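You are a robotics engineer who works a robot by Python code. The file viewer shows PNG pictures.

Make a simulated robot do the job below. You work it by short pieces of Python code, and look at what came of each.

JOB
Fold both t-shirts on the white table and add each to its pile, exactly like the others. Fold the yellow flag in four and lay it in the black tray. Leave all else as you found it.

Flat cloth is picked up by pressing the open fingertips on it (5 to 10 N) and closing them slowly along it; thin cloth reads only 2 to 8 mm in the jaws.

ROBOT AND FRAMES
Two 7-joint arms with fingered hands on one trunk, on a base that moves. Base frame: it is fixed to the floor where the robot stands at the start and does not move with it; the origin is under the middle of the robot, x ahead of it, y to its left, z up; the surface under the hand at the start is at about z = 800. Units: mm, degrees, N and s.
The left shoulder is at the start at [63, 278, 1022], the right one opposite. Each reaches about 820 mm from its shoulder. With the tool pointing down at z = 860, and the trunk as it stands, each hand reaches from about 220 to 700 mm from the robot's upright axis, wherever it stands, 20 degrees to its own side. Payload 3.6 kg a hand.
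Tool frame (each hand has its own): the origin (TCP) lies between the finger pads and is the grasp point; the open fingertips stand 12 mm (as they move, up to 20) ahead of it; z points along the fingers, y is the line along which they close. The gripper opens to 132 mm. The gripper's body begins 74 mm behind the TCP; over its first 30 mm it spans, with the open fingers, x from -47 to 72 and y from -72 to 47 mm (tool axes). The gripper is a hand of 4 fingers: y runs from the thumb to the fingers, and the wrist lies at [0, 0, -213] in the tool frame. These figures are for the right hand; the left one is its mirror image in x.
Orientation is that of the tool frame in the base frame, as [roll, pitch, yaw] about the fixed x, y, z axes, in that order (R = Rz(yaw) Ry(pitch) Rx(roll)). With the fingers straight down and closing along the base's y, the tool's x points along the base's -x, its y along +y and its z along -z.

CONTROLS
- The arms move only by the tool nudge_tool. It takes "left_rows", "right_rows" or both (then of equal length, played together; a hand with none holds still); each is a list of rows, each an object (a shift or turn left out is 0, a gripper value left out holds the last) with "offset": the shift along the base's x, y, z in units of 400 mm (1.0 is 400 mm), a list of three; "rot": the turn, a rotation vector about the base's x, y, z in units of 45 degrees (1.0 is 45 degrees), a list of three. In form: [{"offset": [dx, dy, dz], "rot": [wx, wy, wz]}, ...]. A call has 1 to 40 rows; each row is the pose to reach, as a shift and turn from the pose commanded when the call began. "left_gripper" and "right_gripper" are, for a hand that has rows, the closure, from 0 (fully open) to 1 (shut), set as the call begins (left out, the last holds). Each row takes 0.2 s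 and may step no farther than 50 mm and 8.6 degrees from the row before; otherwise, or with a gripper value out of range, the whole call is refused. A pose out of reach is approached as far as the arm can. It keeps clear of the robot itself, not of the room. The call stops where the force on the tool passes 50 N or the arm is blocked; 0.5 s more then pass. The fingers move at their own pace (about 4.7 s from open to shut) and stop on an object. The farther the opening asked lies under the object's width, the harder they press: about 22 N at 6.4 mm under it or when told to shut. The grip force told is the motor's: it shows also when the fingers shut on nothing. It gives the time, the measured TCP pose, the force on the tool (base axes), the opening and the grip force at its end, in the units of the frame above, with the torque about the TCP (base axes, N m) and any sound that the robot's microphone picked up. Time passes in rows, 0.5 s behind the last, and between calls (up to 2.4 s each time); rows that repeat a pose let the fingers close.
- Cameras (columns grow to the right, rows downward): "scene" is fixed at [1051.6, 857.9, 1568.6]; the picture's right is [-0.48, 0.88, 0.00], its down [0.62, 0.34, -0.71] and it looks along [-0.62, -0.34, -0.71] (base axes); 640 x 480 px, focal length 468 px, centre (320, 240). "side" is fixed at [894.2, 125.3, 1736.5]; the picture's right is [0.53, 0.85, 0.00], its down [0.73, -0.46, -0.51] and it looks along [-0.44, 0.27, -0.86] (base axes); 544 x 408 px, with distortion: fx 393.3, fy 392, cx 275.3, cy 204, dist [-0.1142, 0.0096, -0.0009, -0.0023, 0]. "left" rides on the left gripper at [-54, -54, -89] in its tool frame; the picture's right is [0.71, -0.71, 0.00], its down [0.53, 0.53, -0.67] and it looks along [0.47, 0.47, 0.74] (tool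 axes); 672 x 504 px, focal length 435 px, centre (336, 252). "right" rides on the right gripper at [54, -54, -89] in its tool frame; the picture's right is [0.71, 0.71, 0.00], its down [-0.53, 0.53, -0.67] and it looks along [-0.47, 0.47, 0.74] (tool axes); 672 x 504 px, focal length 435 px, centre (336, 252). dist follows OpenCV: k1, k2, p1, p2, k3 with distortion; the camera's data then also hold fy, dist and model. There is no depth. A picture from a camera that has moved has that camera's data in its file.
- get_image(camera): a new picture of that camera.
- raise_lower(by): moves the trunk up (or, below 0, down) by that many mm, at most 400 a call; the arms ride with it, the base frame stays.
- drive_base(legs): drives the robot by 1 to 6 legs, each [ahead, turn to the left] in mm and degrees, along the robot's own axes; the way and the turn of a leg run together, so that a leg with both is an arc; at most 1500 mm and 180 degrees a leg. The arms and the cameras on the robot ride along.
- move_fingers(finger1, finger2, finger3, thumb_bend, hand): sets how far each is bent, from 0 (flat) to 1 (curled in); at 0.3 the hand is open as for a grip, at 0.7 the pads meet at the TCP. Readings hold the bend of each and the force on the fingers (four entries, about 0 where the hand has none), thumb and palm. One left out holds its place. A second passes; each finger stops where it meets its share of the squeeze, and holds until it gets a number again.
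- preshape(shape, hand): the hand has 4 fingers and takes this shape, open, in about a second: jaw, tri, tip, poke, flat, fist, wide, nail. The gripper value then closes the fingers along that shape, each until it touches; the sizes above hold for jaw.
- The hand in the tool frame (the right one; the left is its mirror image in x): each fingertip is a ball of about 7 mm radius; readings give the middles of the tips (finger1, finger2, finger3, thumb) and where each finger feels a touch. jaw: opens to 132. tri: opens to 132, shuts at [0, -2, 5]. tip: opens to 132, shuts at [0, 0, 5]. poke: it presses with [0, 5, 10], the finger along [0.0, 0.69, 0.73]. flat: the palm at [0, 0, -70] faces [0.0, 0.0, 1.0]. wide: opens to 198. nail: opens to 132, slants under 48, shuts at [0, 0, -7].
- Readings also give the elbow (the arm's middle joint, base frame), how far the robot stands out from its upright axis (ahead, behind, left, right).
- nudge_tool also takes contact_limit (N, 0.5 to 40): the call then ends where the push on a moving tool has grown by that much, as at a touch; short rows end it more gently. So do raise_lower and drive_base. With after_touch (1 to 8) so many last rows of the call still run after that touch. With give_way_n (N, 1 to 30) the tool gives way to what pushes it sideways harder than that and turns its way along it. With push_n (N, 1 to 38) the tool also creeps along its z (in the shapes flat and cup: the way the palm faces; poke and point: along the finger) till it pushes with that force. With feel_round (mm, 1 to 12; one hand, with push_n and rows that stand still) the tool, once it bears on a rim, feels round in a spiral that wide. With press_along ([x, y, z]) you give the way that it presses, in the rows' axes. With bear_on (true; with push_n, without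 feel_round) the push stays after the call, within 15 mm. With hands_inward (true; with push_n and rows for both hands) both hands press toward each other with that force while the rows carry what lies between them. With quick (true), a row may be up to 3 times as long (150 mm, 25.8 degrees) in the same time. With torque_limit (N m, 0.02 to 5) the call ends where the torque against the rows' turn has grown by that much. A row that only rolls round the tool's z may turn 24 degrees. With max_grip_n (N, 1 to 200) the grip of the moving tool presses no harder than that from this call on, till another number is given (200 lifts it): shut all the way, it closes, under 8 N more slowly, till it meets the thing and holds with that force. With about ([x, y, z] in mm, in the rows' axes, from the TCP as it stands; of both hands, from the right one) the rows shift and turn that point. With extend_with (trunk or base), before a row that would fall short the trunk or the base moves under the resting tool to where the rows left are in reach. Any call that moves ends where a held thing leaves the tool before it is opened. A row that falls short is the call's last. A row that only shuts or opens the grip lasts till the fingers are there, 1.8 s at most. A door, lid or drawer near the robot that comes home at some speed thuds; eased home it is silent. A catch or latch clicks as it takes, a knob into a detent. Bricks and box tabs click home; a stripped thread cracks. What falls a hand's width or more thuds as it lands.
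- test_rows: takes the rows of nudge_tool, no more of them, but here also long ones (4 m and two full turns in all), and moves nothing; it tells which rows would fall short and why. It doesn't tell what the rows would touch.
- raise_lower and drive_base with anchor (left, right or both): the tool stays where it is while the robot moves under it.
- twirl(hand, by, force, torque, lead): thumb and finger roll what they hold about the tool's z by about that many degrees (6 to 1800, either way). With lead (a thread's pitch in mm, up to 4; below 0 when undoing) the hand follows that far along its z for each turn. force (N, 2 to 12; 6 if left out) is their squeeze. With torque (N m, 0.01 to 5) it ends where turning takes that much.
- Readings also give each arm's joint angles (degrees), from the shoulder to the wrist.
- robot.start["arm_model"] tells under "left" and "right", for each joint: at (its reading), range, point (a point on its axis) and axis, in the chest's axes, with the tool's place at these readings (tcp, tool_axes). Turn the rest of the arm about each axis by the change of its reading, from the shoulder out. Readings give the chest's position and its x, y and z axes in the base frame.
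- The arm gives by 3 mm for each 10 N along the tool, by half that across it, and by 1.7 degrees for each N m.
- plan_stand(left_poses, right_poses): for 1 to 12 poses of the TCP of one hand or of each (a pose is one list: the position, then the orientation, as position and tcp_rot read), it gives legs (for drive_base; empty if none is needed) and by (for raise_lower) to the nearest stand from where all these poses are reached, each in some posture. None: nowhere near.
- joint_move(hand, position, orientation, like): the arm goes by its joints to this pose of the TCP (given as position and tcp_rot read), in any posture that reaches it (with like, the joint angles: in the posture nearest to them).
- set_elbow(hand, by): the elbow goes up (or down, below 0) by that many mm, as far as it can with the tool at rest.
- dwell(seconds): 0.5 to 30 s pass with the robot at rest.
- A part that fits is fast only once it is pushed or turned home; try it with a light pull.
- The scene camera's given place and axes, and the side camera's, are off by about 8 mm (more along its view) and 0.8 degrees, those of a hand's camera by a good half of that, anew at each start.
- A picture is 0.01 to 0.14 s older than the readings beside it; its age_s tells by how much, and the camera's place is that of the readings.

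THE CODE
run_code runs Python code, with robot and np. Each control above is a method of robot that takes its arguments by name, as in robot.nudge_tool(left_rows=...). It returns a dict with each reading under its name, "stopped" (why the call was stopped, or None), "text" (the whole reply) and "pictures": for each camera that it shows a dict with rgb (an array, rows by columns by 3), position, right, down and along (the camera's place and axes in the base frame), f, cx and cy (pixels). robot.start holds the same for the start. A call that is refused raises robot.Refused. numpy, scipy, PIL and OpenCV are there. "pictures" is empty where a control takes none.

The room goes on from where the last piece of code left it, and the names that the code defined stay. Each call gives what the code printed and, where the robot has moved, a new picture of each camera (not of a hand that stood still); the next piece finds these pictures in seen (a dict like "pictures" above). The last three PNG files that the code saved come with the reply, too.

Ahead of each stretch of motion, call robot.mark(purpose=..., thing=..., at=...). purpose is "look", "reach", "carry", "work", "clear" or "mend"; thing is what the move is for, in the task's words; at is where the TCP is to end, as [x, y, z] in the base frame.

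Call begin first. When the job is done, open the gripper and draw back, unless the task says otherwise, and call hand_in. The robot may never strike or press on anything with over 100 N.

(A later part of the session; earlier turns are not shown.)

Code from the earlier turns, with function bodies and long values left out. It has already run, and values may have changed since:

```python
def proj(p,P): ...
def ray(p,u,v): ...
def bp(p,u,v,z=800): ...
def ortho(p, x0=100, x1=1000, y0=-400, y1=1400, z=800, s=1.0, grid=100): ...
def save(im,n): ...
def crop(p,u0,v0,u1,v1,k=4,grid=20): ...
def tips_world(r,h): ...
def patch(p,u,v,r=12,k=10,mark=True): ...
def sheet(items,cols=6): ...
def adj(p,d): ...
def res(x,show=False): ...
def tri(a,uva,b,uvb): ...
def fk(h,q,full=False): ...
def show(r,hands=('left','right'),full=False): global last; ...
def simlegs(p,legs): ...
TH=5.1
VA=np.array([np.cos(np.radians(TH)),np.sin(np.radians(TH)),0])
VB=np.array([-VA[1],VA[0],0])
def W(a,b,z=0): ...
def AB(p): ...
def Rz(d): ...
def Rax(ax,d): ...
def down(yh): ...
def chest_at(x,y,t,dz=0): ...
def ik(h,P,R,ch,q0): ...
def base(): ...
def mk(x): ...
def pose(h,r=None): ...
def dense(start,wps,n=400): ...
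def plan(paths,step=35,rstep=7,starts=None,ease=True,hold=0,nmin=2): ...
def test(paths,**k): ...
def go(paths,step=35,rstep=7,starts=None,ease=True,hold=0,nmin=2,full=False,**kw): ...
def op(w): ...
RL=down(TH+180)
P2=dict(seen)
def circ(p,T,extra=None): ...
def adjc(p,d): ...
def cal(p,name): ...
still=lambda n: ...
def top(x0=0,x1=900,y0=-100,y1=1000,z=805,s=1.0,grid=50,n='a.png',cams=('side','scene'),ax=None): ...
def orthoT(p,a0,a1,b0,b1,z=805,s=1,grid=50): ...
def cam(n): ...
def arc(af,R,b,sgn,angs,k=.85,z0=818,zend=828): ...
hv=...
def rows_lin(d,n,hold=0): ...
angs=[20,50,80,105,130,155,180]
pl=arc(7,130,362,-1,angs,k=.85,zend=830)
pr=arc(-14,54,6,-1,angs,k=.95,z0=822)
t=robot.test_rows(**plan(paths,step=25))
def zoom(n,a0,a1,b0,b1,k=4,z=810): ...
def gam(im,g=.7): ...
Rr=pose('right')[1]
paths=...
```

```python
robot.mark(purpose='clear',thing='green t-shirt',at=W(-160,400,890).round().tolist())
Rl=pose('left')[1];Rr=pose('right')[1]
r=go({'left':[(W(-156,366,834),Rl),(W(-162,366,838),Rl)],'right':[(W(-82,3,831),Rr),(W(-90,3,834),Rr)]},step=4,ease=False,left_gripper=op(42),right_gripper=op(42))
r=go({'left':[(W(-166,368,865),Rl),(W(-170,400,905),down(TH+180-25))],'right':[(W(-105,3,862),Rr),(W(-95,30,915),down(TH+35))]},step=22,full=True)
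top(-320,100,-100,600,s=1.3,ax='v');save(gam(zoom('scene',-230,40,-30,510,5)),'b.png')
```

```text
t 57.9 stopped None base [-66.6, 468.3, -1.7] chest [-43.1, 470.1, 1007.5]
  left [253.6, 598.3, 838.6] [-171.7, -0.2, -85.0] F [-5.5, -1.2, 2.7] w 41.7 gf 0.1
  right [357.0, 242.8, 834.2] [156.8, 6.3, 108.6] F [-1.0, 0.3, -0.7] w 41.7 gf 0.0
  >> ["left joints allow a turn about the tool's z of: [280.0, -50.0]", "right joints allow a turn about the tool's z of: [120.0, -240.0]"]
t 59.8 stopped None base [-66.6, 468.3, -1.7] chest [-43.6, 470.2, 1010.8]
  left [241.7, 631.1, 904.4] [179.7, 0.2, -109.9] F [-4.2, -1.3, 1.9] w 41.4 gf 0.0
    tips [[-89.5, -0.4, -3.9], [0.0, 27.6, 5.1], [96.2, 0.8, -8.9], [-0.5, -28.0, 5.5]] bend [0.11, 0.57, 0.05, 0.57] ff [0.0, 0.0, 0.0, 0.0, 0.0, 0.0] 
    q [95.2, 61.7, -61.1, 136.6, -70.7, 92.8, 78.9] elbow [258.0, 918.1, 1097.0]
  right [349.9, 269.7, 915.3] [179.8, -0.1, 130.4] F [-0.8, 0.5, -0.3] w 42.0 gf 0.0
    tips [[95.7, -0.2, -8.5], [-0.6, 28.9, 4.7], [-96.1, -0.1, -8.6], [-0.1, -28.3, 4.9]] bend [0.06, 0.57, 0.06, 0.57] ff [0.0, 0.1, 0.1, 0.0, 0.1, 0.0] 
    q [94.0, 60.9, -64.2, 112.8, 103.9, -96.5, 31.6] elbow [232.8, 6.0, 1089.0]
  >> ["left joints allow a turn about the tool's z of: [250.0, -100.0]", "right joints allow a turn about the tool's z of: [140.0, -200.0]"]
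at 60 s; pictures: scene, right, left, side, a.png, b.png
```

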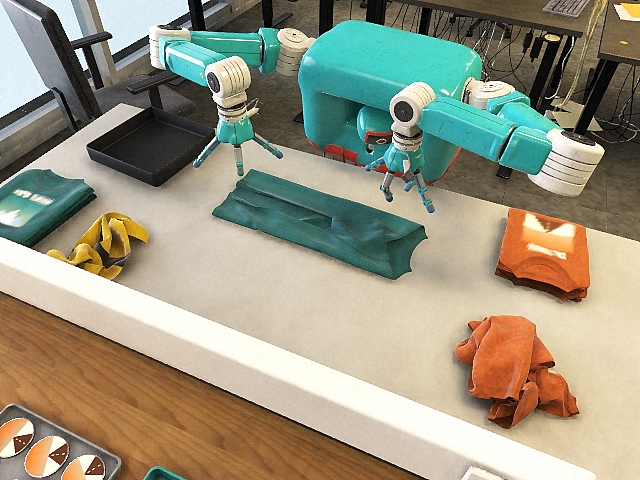

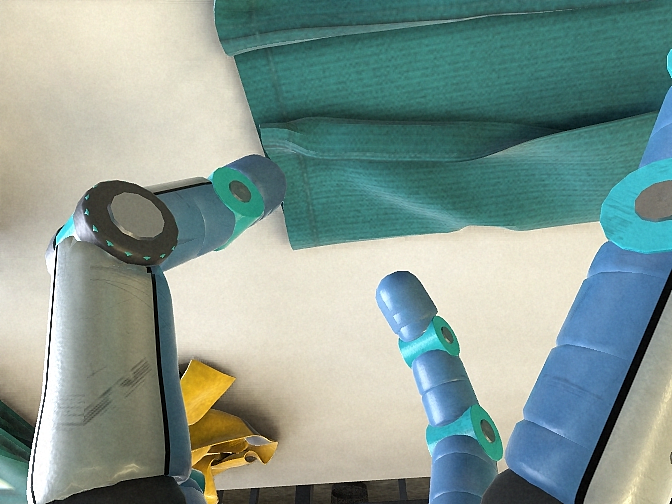

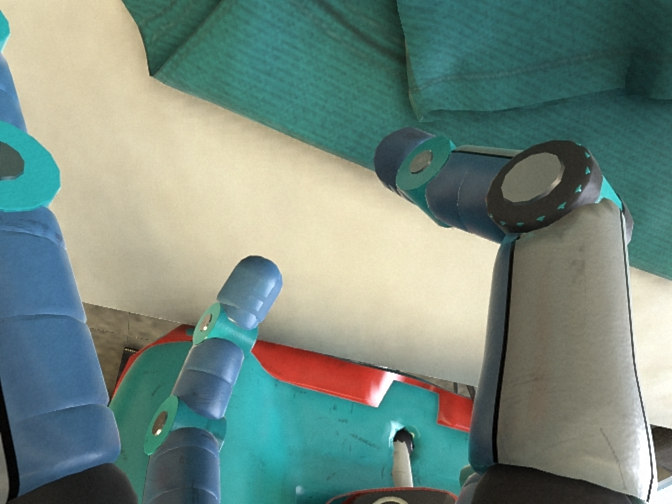

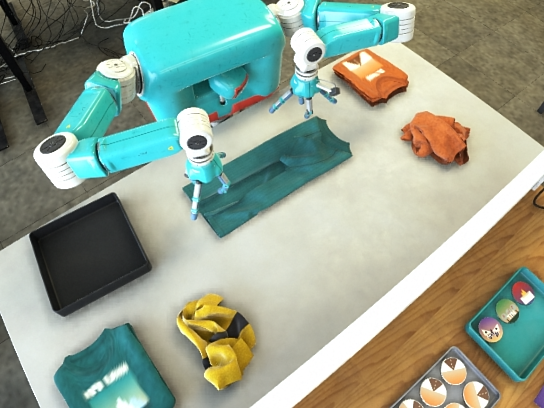

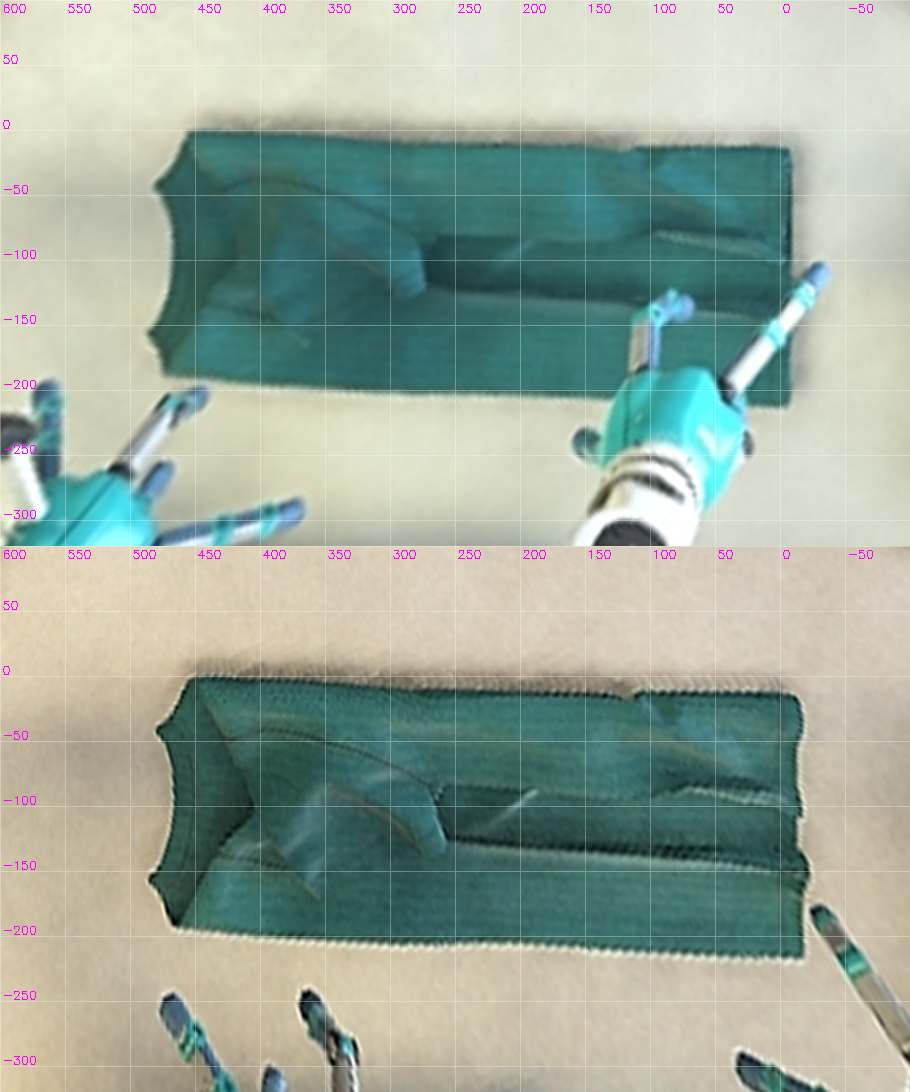

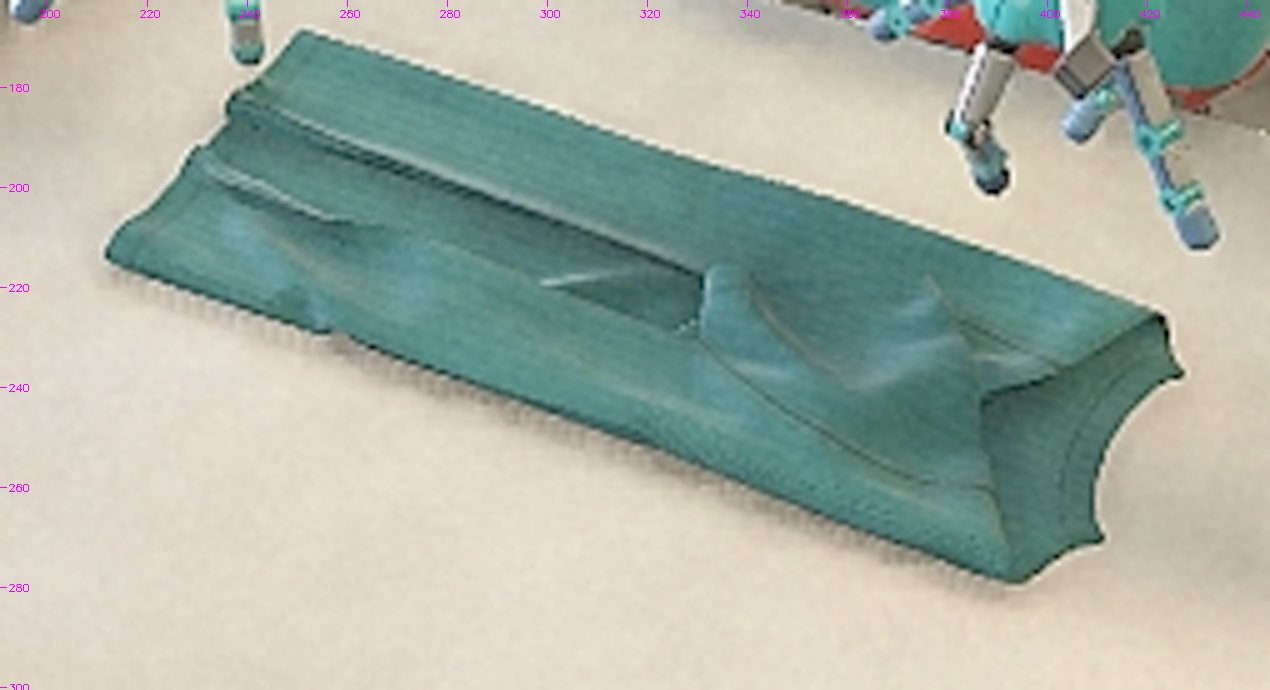

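```python
save(np.hstack([crop(P2['scene'],320,100,480,210,5),crop(P2['side'],150,60,260,170,5)]),'a.png')
def chestT(a,b,hd,dz=0): p=W(a,b);return chest_at(p[0],p[1],TH+hd,dz)
def chk(h,P,R,ch,q0=None,lab=''):
    q0=q0 if q0 is not None else last[h+'_joint angles']
    q,e,pts=ik(h,P,R,ch,q0)
    print(lab,h,q.round(),'err',round(e,1),'elbow',AB(pts[3]).round(),round(pts[3][2]),'wrist',AB(pts[5]).round(),round(pts[5][2]))
    return q
for hd in(10,18,25):
    ch=chestT(-492,265,hd);chk('left',W(-178,460,816),down(TH+105),ch,lab=hd);chk('right',W(-20,448,816),down(TH+105),ch,lab=hd)
for hd in(-15,-22,-30):
    ch=chestT(-492,265,hd);chk('left',W(-195,5,816),down(TH+105),ch,lab=hd);chk('right',W(-30,5,816),down(TH+105),ch,lab=hd)
for hd in(15,0,-20):
    ch=chestT(-492,265,hd);chk('left',W(-186,240,1020),down(TH+105),ch,lab=hd);chk('right',W(-26,240,1020),down(TH+105),ch,lab=hd)
```

```text
10 left [ 84.  51. -67. 130. -90.  92.  10.] err 0.0 elbow [-230.  745.] 1021 wrist [-178.  460.] 1029
10 right [101.   2. -73.  49.  91. -90. -28.] err 0.2 elbow [-115.  174.] 1031 wrist [-20. 448.] 1029
18 left [ 87.  42. -69. 121. -90.  92.   4.] err 0.0 elbow [-264.  736.] 1019 wrist [-178.  460.] 1029
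18 right [ 97.  16. -73.  66.  90. -90. -18.] err 0.0 elbow [-62. 162.] 1029 wrist [-20. 448.] 1029
25 left [ 90.  34. -70. 113. -91.  92.  -3.] err 0.0 elbow [-293.  726.] 1020 wrist [-178.  460.] 1029
25 right [ 93.  27. -73.  79.  90. -90. -10.] err 0.0 elbow [-23. 158.] 1028 wrist [-20. 448.] 1029
-15 left [105.  -5. -74.  67. -88.  88.  32.] err 0.2 elbow [-137.  289.] 1037 wrist [-195.    5.] 1029
-15 right [ 88.  42. -70.  89.  90. -91. -55.] err 0.0 elbow [-239. -195.] 1023 wrist [-30.   5.] 1029
-22 left [102.   4. -74.  77. -88.  88.  40.] err 0.2 elbow [-100.  279.] 1036 wrist [-195.    5.] 1029
-22 right [ 91.  31. -71.  78.  89. -91. -62.] err 0.1 elbow [-260. -170.] 1024 wrist [-30.   5.] 1029
-30 left [ 99.  14. -74.  87. -89.  89.  48.] err 0.1 elbow [-62. 262.] 1035 wrist [-195.    5.] 1029
-30 right [ 96.  18. -72.  63.  89. -91. -71.] err 0.2 elbow [-285. -133.] 1026 wrist [-30.   5.] 1029
15 left [119.  11. -55.  86. -70. 105.  16.] err 0.1 elbow [-209.  516.] 1149 wrist [-186.  240.] 1233
15 right [ 105.   50.  -58.   95.  109. -110.  -17.] err 0.0 elbow [-61. -27.] 1127 wrist [-26. 240.] 1233
0 left [115.  25. -55. 100. -67. 105.  31.] err 0.2 elbow [-135.  512.] 1147 wrist [-186.  240.] 1233
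0 right [ 111.   29.  -60.   75.  104. -109.  -31.] err 0.2 elbow [-129.  -12.] 1134 wrist [-26. 240.] 1233
-20 left [110.  44. -52. 118. -59. 104.  50.] err 0.0 elbow [-46. 480.] 1150 wrist [-186.  240.] 1233
-20 right [ 126.   -3.  -62.   31.  100. -107.  -61.] err 0.1 elbow [-243.   70.] 1143 wrist [-26. 240.] 1233
at 60 s; pictures: a.png
```

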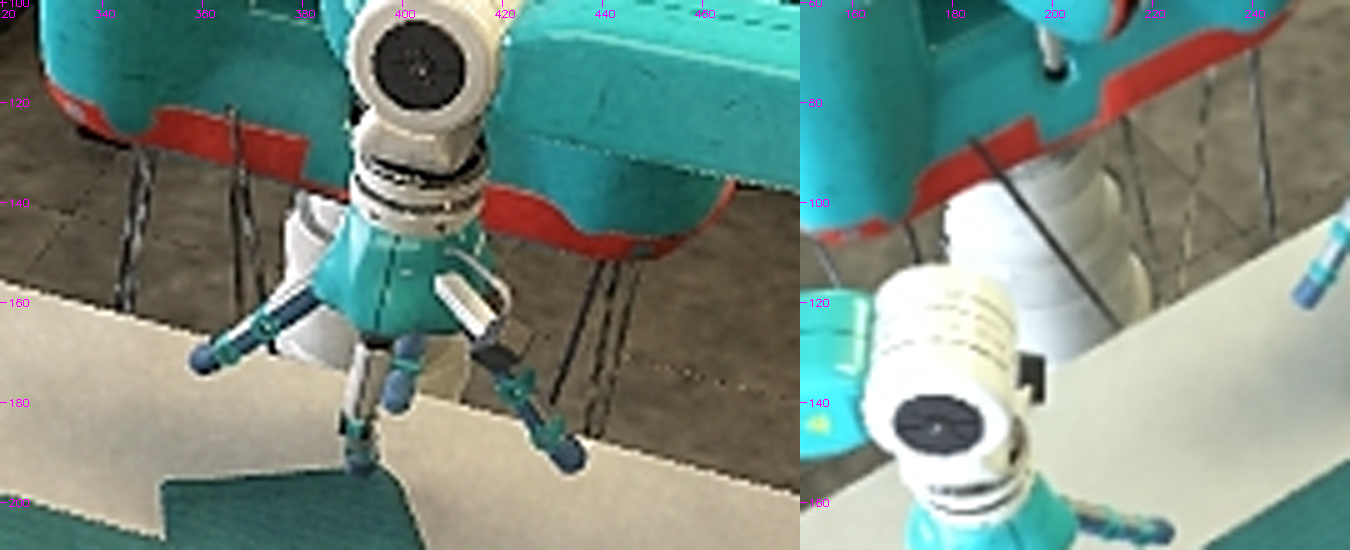

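```python
robot.mark(purpose='reach',thing='green t-shirt',at=W(-176,462,838).round().tolist())
r=show(robot.drive_base(legs=[[0,24]]));print(AB(base()))
RH=down(TH+105)
paths={'left':[(W(-190,475,880),down(TH+115)),(W(-174,463,838),RH)],'right':[(W(-22,400,885),down(TH+98)),(W(-20,449,838),RH)]}
t=robot.test_rows(**plan(paths,step=30));print(t['text'])
if t['text'].startswith('every'):
    r=go(paths,step=30,full=True);hv(z=810)
```

```text
t 61.8 stopped None base [-64.6, 447.9, 22.3] chest [-41.4, 459.1, 1010.8]
  left [153.1, 723.3, 904.8] [179.8, 0.1, -85.8] F [-3.3, -2.7, 1.9] w 41.4 gf 0.1
  right [398.5, 436.2, 915.6] [179.7, 0.0, 154.3] F [-1.1, 0.1, -0.2] w 42.0 gf 0.0
[-491.8  244.6]
every row is in reach
left fingertips at the last pose, as now bent (base frame): [[317.0, 725.0, 842.0], [223.0, 720.0, 833.0], [142.0, 661.0, 847.0], [242.0, 667.0, 833.0]]
right fingertips at the last pose, as now bent (base frame): [[297.0, 660.0, 847.0], [378.0, 719.0, 833.0], [478.0, 726.0, 847.0], [397.0, 667.0, 833.0]]
t 64.9 stopped None base [-64.6, 448.0, 22.2] chest [-41.0, 459.3, 1011.6]
  left [232.8, 693.9, 837.6] [179.8, -0.2, -160.0] F [0.1, -0.4, 0.0] w 41.4 gf 0.1
    tips [[-89.5, -0.4, -3.9], [0.0, 27.6, 5.1], [96.2, 0.8, -8.9], [-0.5, -28.0, 5.5]] bend [0.11, 0.57, 0.05, 0.57] ff [0.1, 0.1, 0.1, 0.0, 0.0, 0.0] 
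    q [85.9, 46.0, -64.7, 121.6, -87.5, 95.0, 0.8] elbow [111.1, 955.0, 1026.9]
  right [387.7, 693.6, 837.4] [179.8, 0.0, -159.8] F [-0.5, -0.2, 0.1] w 42.0 gf 0.2
    tips [[95.7, -0.2, -8.5], [-0.6, 28.9, 4.7], [-96.1, -0.1, -8.6], [-0.1, -28.3, 4.9]] bend [0.06, 0.57, 0.06, 0.57] ff [0.1, 0.1, 0.0, 0.0, 0.1, 0.0] 
    q [100.1, 11.2, -71.7, 58.1, 91.2, -91.6, -21.1] elbow [353.0, 405.0, 1043.0]
  >> ["left joints allow a turn about the tool's z of: [170.0, -170.0]", "right joints allow a turn about the tool's z of: [190.0, -150.0]"]
at 65 s; pictures: scene, right, left, side, b.png
```

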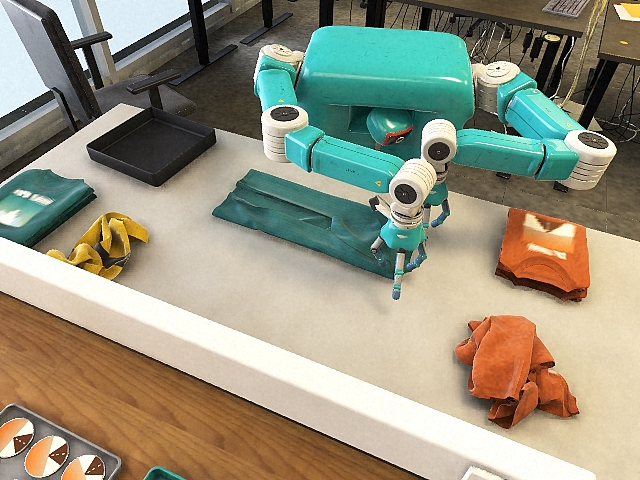

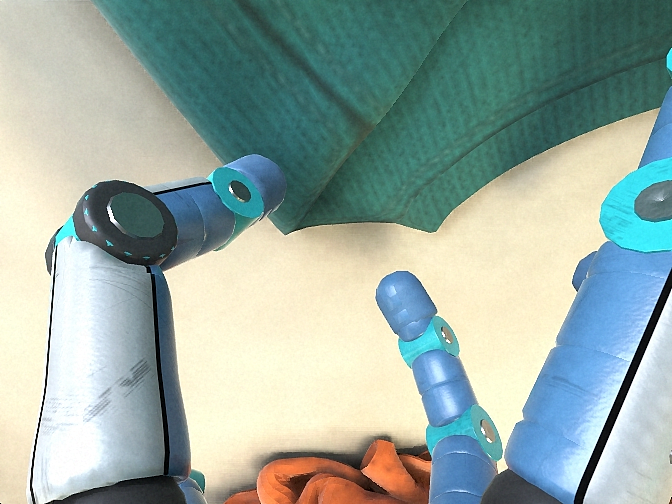

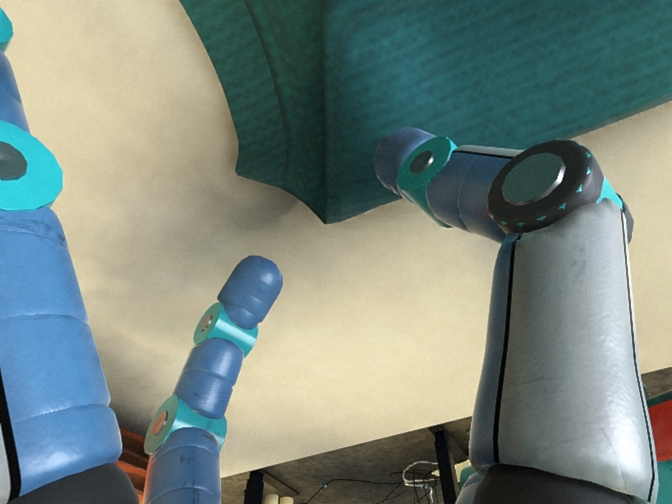

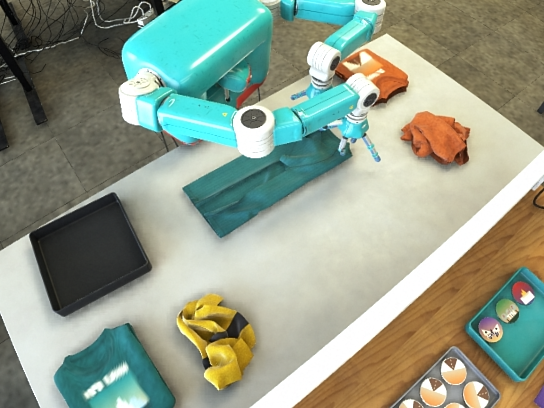

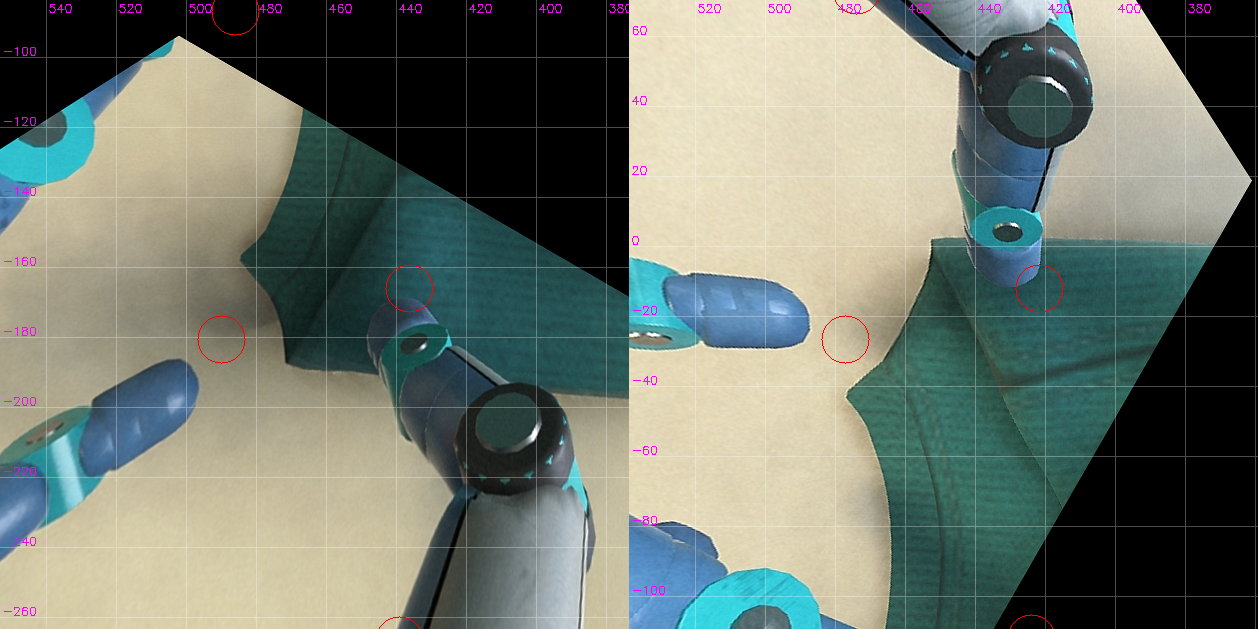

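```python
def dirT(deg): return np.cos(np.radians(deg))*VA+np.sin(np.radians(deg))*VB
r=go({'left':[(W(-175,460,821),RH)],'right':[(W(-20,445,821),RH)]},step=10)
r=show(robot.nudge_tool(left_rows=still(5),right_rows=still(5),push_n=7))
robot.mark(purpose='work',thing='green t-shirt',at=W(-171,445,816).round().tolist())
d=-15*dirT(105)
r=show(robot.nudge_tool(left_rows=rows_lin(d,7,2),right_rows=rows_lin(d,7,2),left_gripper=1,right_gripper=1),full=True)
top(-320,100,-100,600,s=1.3,ax='v')
for h in('left','right'): print(h,AB(pose(h)[0]))
```

```text
t 66.0 stopped None base [-64.6, 448.0, 22.2] chest [-41.2, 459.4, 1011.6]
  left [232.0, 690.8, 821.2] [-179.7, 0.2, -160.0] F [-0.2, -0.2, 0.2] w 41.4 gf 0.0
  right [387.7, 689.1, 821.2] [-179.7, 0.1, -159.9] F [-0.3, 0.1, 0.0] w 42.0 gf 0.2
  >> ["left joints allow a turn about the tool's z of: [170.0, -170.0]", "right joints allow a turn about the tool's z of: [190.0, -150.0]"]
t 67.2 stopped None base [-64.6, 448.0, 22.2] chest [-41.7, 458.8, 1011.9]
  left [232.0, 689.9, 816.6] [-179.4, 0.5, -159.9] F [0.9, -0.4, 7.1] w 42.0 gf 0.0
  right [387.7, 688.4, 816.1] [-179.5, 0.2, -159.9] F [0.2, -0.6, 7.2] w 42.6 gf 0.1
t 69.5 stopped None base [-64.6, 448.0, 22.3] chest [-41.6, 458.7, 1011.7]
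  left [236.8, 675.6, 816.8] [-179.7, 0.4, -160.0] F [1.0, -0.9, 6.6] w 0.6 gf 22.4
    tips [[-90.6, 1.2, -4.6], [-0.5, 4.1, 6.7], [93.0, -1.1, -6.3], [0.3, -9.5, 3.9]] bend [0.1, 0.7, 0.09, 0.67] ff [0.0, 0.1, 0.0, 0.0, 0.0, 0.0] 
    q [84.7, 42.3, -66.9, 120.8, -91.4, 93.5, 3.0] elbow [122.9, 942.0, 1013.1]
  right [392.8, 675.4, 816.7] [-179.9, 0.2, -159.9] F [-1.0, 0.0, 6.2] w 0.3 gf 21.9
    tips [[91.5, 0.5, -6.2], [0.4, 7.3, 5.8], [-92.1, 0.5, -6.0], [0.3, -5.9, 4.2]] bend [0.1, 0.69, 0.1, 0.69] ff [0.1, 0.0, 0.0, 0.0, 0.0, 0.0] 
    q [97.0, 14.3, -72.5, 63.6, 89.5, -90.4, -19.4] elbow [365.9, 387.1, 1030.0]
left [-171.4  444.6]
right [-16.  430.5]
at 70 s; pictures: scene, right, left, side, a.png
```

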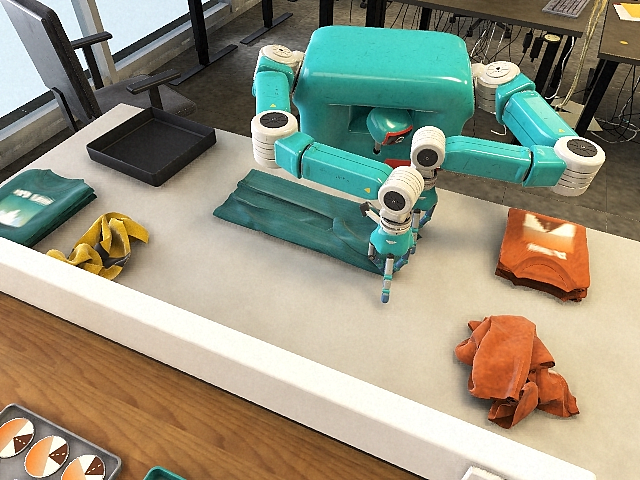

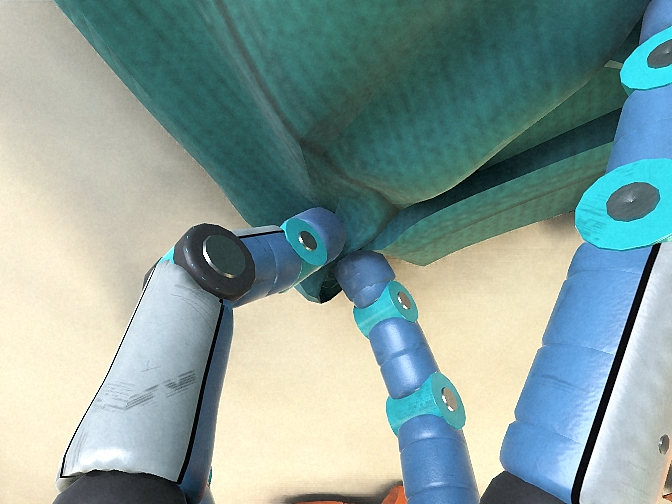

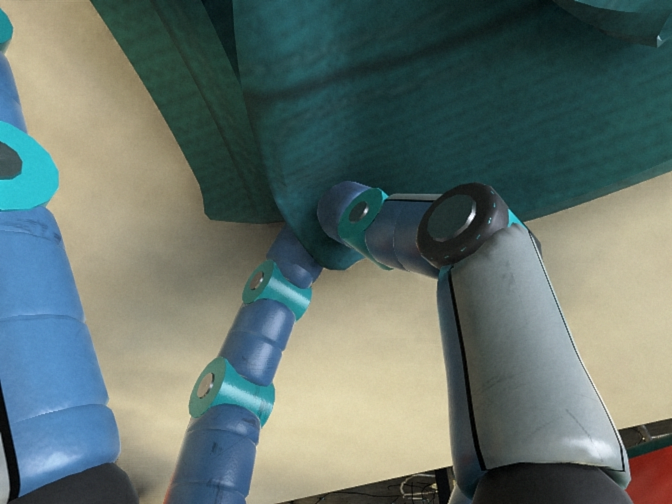

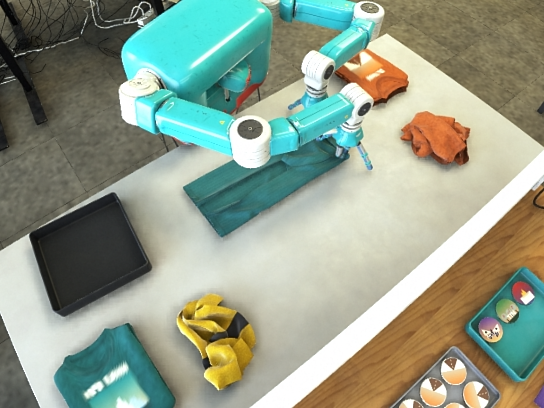

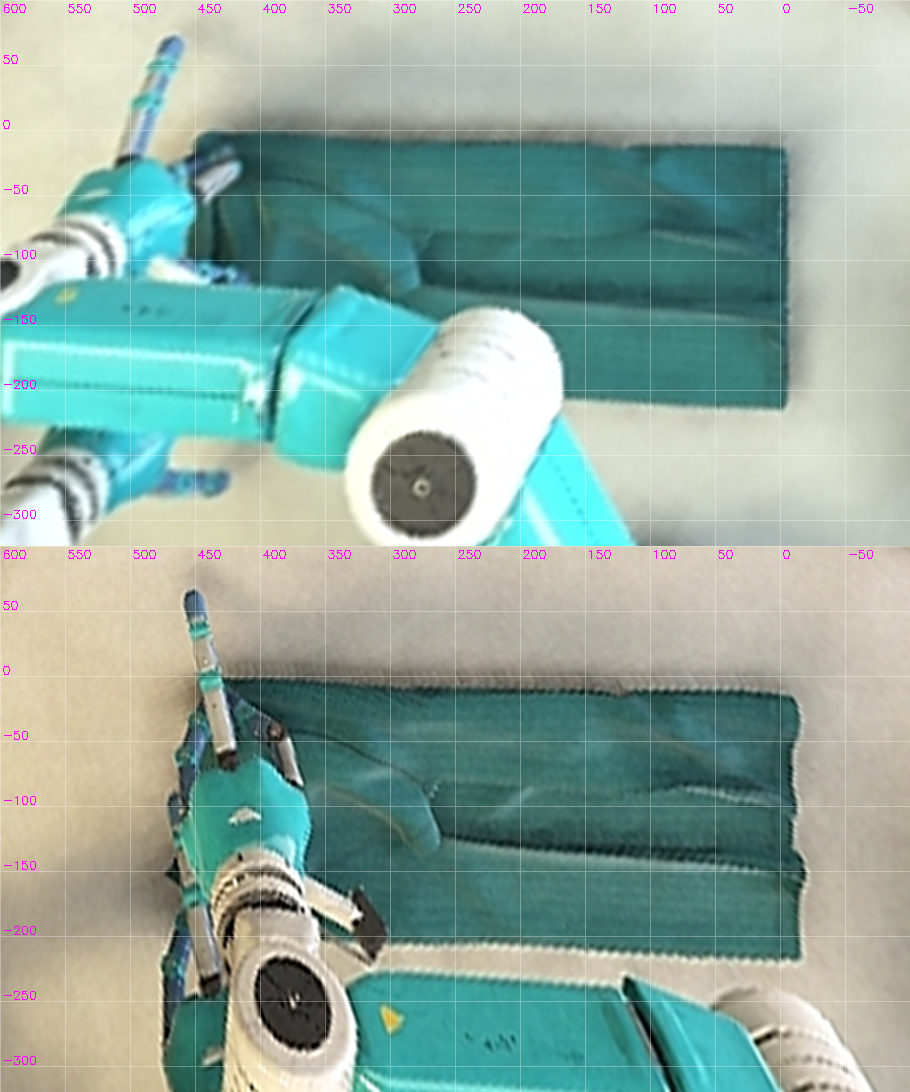

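```python
def arc2(p0,p1,angs,k=.88,z0=817,z1=828):
    p0=np.array(p0,float);p1=np.array(p1,float);R=np.linalg.norm(p1-p0)/2;out=[]
    for t in angs:
        f=(1-np.cos(np.radians(t)))/2;q=p0+(p1-p0)*f
        out.append(W(q[0],q[1],z0+(z1-z0)*f+k*R*np.sin(np.radians(t))))
    return out
angs=[15,35,55,75,95,115,135,158,180]
pl=arc2((-172,444.6),(-188,37),angs);pr=arc2((-15.5,430.5),(-30,39),angs)
paths={'left':[(p,RH) for p in pl[:5]],'right':[(p,RH) for p in pr[:5]]}
t=robot.test_rows(**plan(paths,step=28));print(t['text'])
if t['text'].startswith('every'):
    robot.mark(purpose='work',thing='green t-shirt',at=pl[-1].round().tolist())
    r=go(paths,step=28,full=True)
```

```text
every row is in reach
left fingertips at the last pose, as now bent (base frame): [[318.0, 481.0, 995.0], [245.0, 459.0, 993.0], [172.0, 427.0, 996.0], [250.0, 447.0, 995.0]]
right fingertips at the last pose, as now bent (base frame): [[333.0, 436.0, 988.0], [402.0, 469.0, 986.0], [475.0, 488.0, 987.0], [406.0, 458.0, 988.0]]
t 75.9 stopped None base [-64.6, 448.0, 22.3] chest [-40.9, 459.1, 1010.8]
  left [247.2, 454.3, 998.5] [179.8, -0.5, -159.8] F [0.2, -0.1, -0.2] w 1.2 gf 21.8
    tips [[-75.4, -0.2, 4.1], [0.4, 5.2, 6.4], [81.2, -0.1, 2.1], [-0.1, -7.7, 3.3]] bend [0.28, 0.7, 0.21, 0.67] ff [0.1, 0.0, 0.0, 0.1, 0.0, 0.0] 
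    q [129.1, 14.7, -70.8, 85.1, -59.1, 90.7, 7.9] elbow [162.0, 729.9, 1196.1]
  right [404.1, 462.0, 991.7] [-179.9, -0.2, -159.7] F [-0.8, 0.2, -0.5] w 0.0 gf 22.2
    tips [[75.8, 0.7, 3.8], [0.4, 7.3, 5.8], [-75.0, 0.0, 3.8], [-0.1, -5.0, 4.2]] bend [0.27, 0.69, 0.28, 0.69] ff [0.0, 0.0, 0.1, 0.0, 0.0, 0.0] 
    q [105.3, 56.7, -65.0, 101.6, 111.3, -102.5, -16.5] elbow [395.1, 182.1, 1135.2]
  >> ["left joints allow a turn about the tool's z of: [50.0, -200.0]", "right joints allow a turn about the tool's z of: [200.0, -160.0]"]
at 76 s; pictures: scene, right, left, side
```

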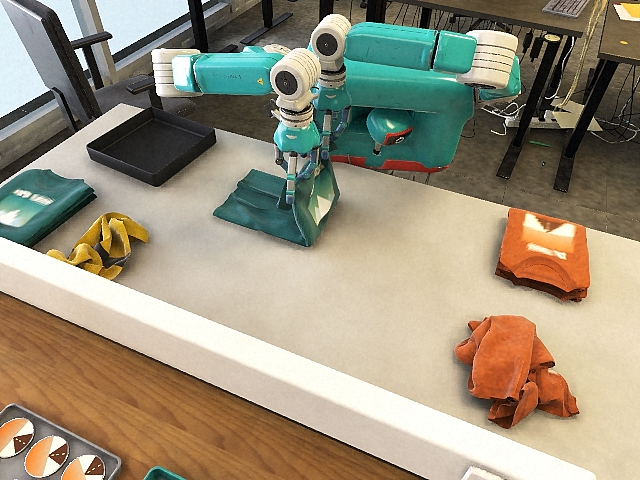

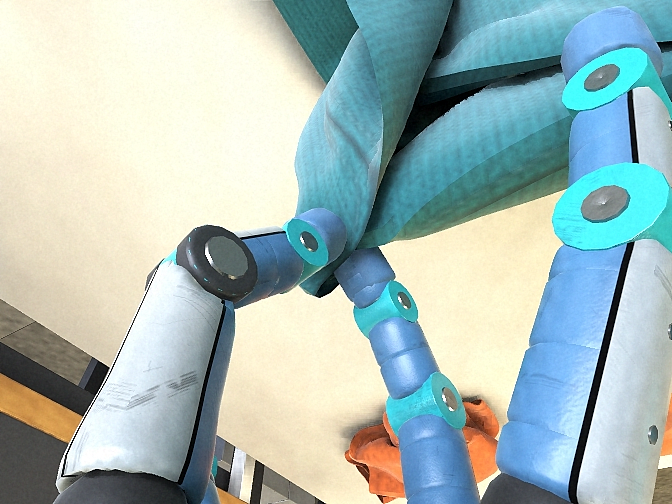

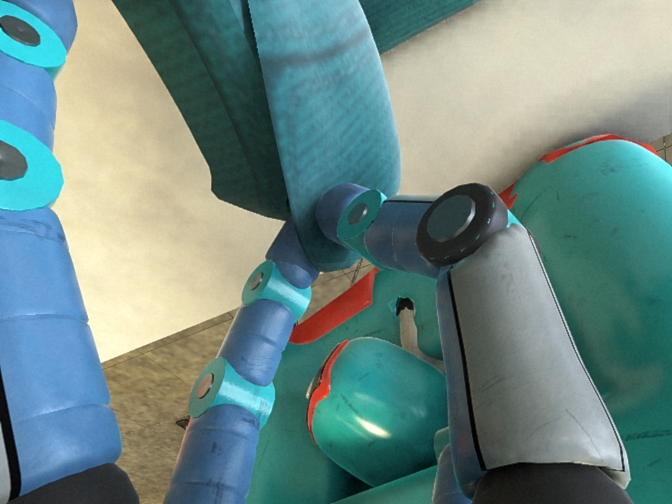

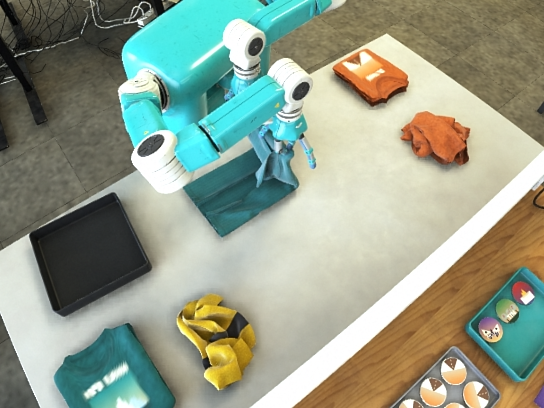

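```python
r=show(robot.drive_base(legs=[[0,-36]],anchor='both'),full=True);print(AB(base()))
paths={'left':[(p,RH) for p in pl[5:]],'right':[(p,RH) for p in pr[5:]]}
t=robot.test_rows(**plan(paths,step=28));print(t['text'])
if t['text'].startswith('every') and not r['stopped']:
    r=go(paths,step=25,full=True)
    top(-320,100,-100,400,s=1.6,ax='h')
```

```text
t 82.1 stopped None base [-61.8, 478.4, -6.3] chest [-41.3, 477.5, 1010.7]
  left [242.2, 453.3, 999.1] [179.9, -0.6, -160.0] F [-1.5, -0.5, 0.4] w 1.2 gf 22.1
    tips [[-75.4, -0.2, 4.1], [0.4, 5.2, 6.4], [82.3, -0.1, 2.3], [-0.1, -7.7, 3.3]] bend [0.28, 0.7, 0.19, 0.68] ff [0.0, 0.0, 0.0, 0.1, 0.0, 0.0] 
    q [126.4, 37.6, -74.9, 107.4, -55.4, 86.4, 33.3] elbow [286.1, 739.8, 1214.0]
  right [399.8, 459.7, 991.8] [179.9, -0.2, -160.6] F [-0.5, 0.1, -0.3] w 0.0 gf 22.0
    tips [[75.8, 0.7, 3.8], [0.4, 7.3, 5.8], [-75.0, 0.0, 3.8], [-0.1, -5.0, 4.2]] bend [0.27, 0.69, 0.28, 0.69] ff [0.1, 0.0, 0.0, 0.1, 0.0, 0.1] 
    q [114.4, 21.3, -67.2, 67.5, 105.3, -102.4, -42.4] elbow [263.8, 212.9, 1137.0]
[-486.3  274.7]
left hand would fall short: row 7, 8, 9, 10, 11 (row 7: the arm would meet the robot's body; short by 28.0 mm and 0.0 degrees; no clear posture reaches the last pose from here; it does with the tool turned by [-14.0, -5.0, 0.0] degrees about the base axes; with extend_with the robot looks for a place from which the rows are in reach)
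left fingertips at the last pose, as now bent (base frame): [[327.0, 293.0, 824.0], [255.0, 272.0, 822.0], [179.0, 240.0, 826.0], [259.0, 260.0, 825.0]]
right fingertips at the last pose, as now bent (base frame): [[342.0, 258.0, 824.0], [411.0, 290.0, 822.0], [484.0, 310.0, 824.0], [415.0, 279.0, 824.0]]
at 82 s; pictures: scene, right, left, side
```

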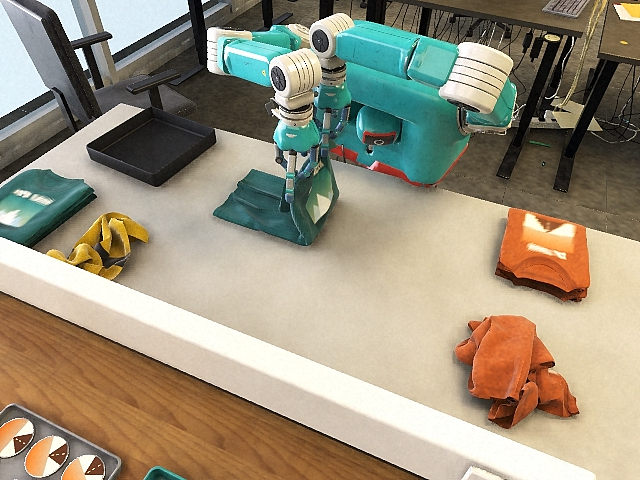

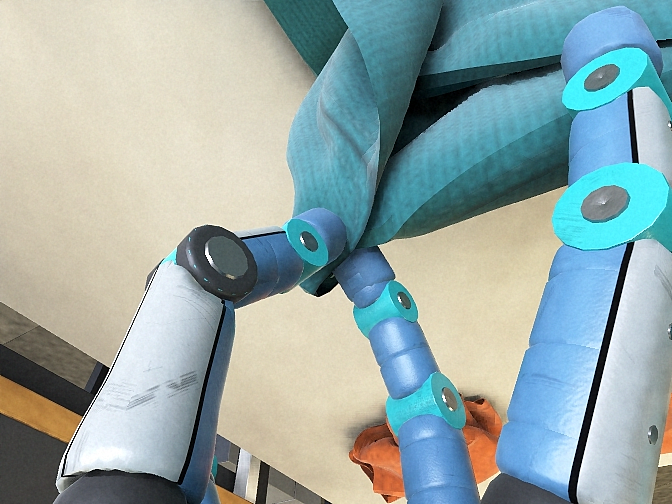

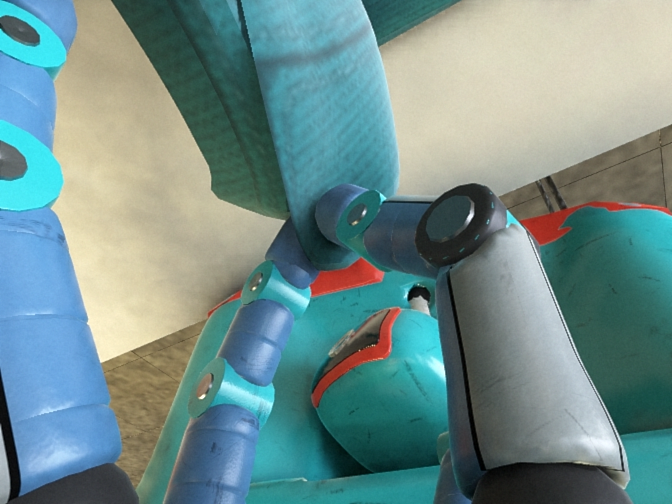

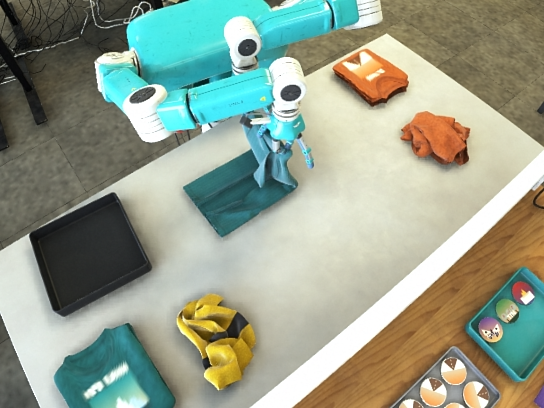

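```python
paths={'left':[(p,RH) for p in pl[5:7]],'right':[(p,RH) for p in pr[5:7]]}
t=robot.test_rows(**plan(paths,step=25));print(t['text'])
if t['text'].startswith('every'):
    r=go(paths,step=25)
    r=show(robot.drive_base(legs=[[-15,-20]],anchor='both'),full=True);print(AB(base()))
    paths={'left':[(p,RH) for p in pl[7:]],'right':[(p,RH) for p in pr[7:]]}
    t=robot.test_rows(**plan(paths,step=22));print(t['text'])
    if t['text'].startswith('every') and not r['stopped']:
        r=go(paths,step=22,full=True)
        top(-320,100,-100,400,s=1.6,ax='h')
```

```text
every row is in reach
left fingertips at the last pose, as now bent (base frame): [[324.0, 353.0, 949.0], [252.0, 332.0, 947.0], [175.0, 299.0, 952.0], [256.0, 321.0, 950.0]]
right fingertips at the last pose, as now bent (base frame): [[339.0, 315.0, 944.0], [408.0, 348.0, 942.0], [481.0, 367.0, 944.0], [412.0, 336.0, 944.0]]
t 86.4 stopped None base [-61.8, 478.4, -6.3] chest [-41.1, 477.2, 1010.9]
  left [253.8, 327.5, 953.1] [180.0, 0.1, -160.0] F [-1.3, -0.3, 0.7] w 0.9 gf 21.1
  right [410.9, 341.0, 947.7] [180.0, 0.0, -160.2] F [-0.4, 0.1, -0.1] w 0.0 gf 21.8
  >> ["left joints allow a turn about the tool's z of: [200.0, -170.0]", "right joints allow a turn about the tool's z of: [250.0, -120.0]"]
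t 90.1 stopped None base [-72.5, 496.6, -23.1] chest [-50.9, 490.5, 1011.4]
  left [251.4, 329.2, 953.4] [179.9, -0.2, -159.8] F [-2.4, 0.2, 0.9] w 0.9 gf 22.3
    tips [[-75.4, -0.2, 4.1], [0.4, 5.2, 6.4], [83.0, 0.3, 1.4], [0.4, -7.5, 3.3]] bend [0.28, 0.7, 0.19, 0.68] ff [0.1, 0.0, 0.0, 0.0, 0.0, 0.0] 
    q [123.7, 29.4, -82.3, 95.4, -60.7, 82.7, 42.6] elbow [337.0, 605.0, 1189.9]
  right [408.2, 342.8, 948.5] [179.9, -0.1, -159.7] F [-0.5, -0.3, 0.1] w 0.0 gf 21.8
    tips [[75.8, 0.7, 3.8], [0.4, 7.3, 5.8], [-75.0, 0.0, 3.8], [-0.1, -5.0, 4.2]] bend [0.27, 0.69, 0.28, 0.69] ff [0.0, 0.1, 0.0, 0.0, 0.0, 0.1] 
    q [110.9, 15.0, -68.6, 55.8, 99.3, -100.2, -68.0] elbow [179.0, 173.9, 1107.9]
[-495.3  293.8]
every row is in reach
left fingertips at the last pose, as now bent (base frame): [[327.0, 294.0, 824.0], [255.0, 273.0, 822.0], [178.0, 240.0, 827.0], [259.0, 262.0, 825.0]]
right fingertips at the last pose, as now bent (base frame): [[342.0, 258.0, 824.0], [411.0, 291.0, 822.0], [484.0, 310.0, 824.0], [415.0, 279.0, 824.0]]
t 92.2 stopped None base [-72.5, 496.6, -23.2] chest [-51.3, 490.6, 1011.8]
  left [256.2, 268.1, 828.6] [-179.9, 0.2, -160.1] F [-2.4, 0.0, 3.4] w 1.2 gf 22.0
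    tips [[-75.4, -0.2, 4.1], [-0.3, 5.3, 6.5], [83.0, 0.3, 1.4], [0.4, -7.5, 3.3]] bend [0.28, 0.7, 0.19, 0.68] ff [0.1, 0.0, 0.0, 0.0, 0.0, 0.1] 
    q [114.5, 14.3, -90.5, 83.6, -70.9, 73.6, 41.2] elbow [329.8, 539.1, 1116.0]
  right [413.4, 283.6, 829.8] [-179.9, -0.1, -159.8] F [-0.2, -1.0, 3.0] w 0.0 gf 21.7
    tips [[75.8, 0.7, 3.8], [0.4, 7.3, 5.8], [-75.0, 0.0, 3.8], [-0.1, -5.0, 4.2]] bend [0.27, 0.69, 0.28, 0.69] ff [0.1, 0.1, 0.0, 0.0, 0.0, 0.1] 
    q [97.4, 20.6, -73.8, 64.7, 92.2, -90.3, -69.8] elbow [175.1, 120.1, 1041.9]
  >> ["left joints allow a turn about the tool's z of: [210.0, -110.0]", "right joints allow a turn about the tool's z of: [240.0, -100.0]"]
at 92 s; pictures: scene, right, left, side, a.png
```

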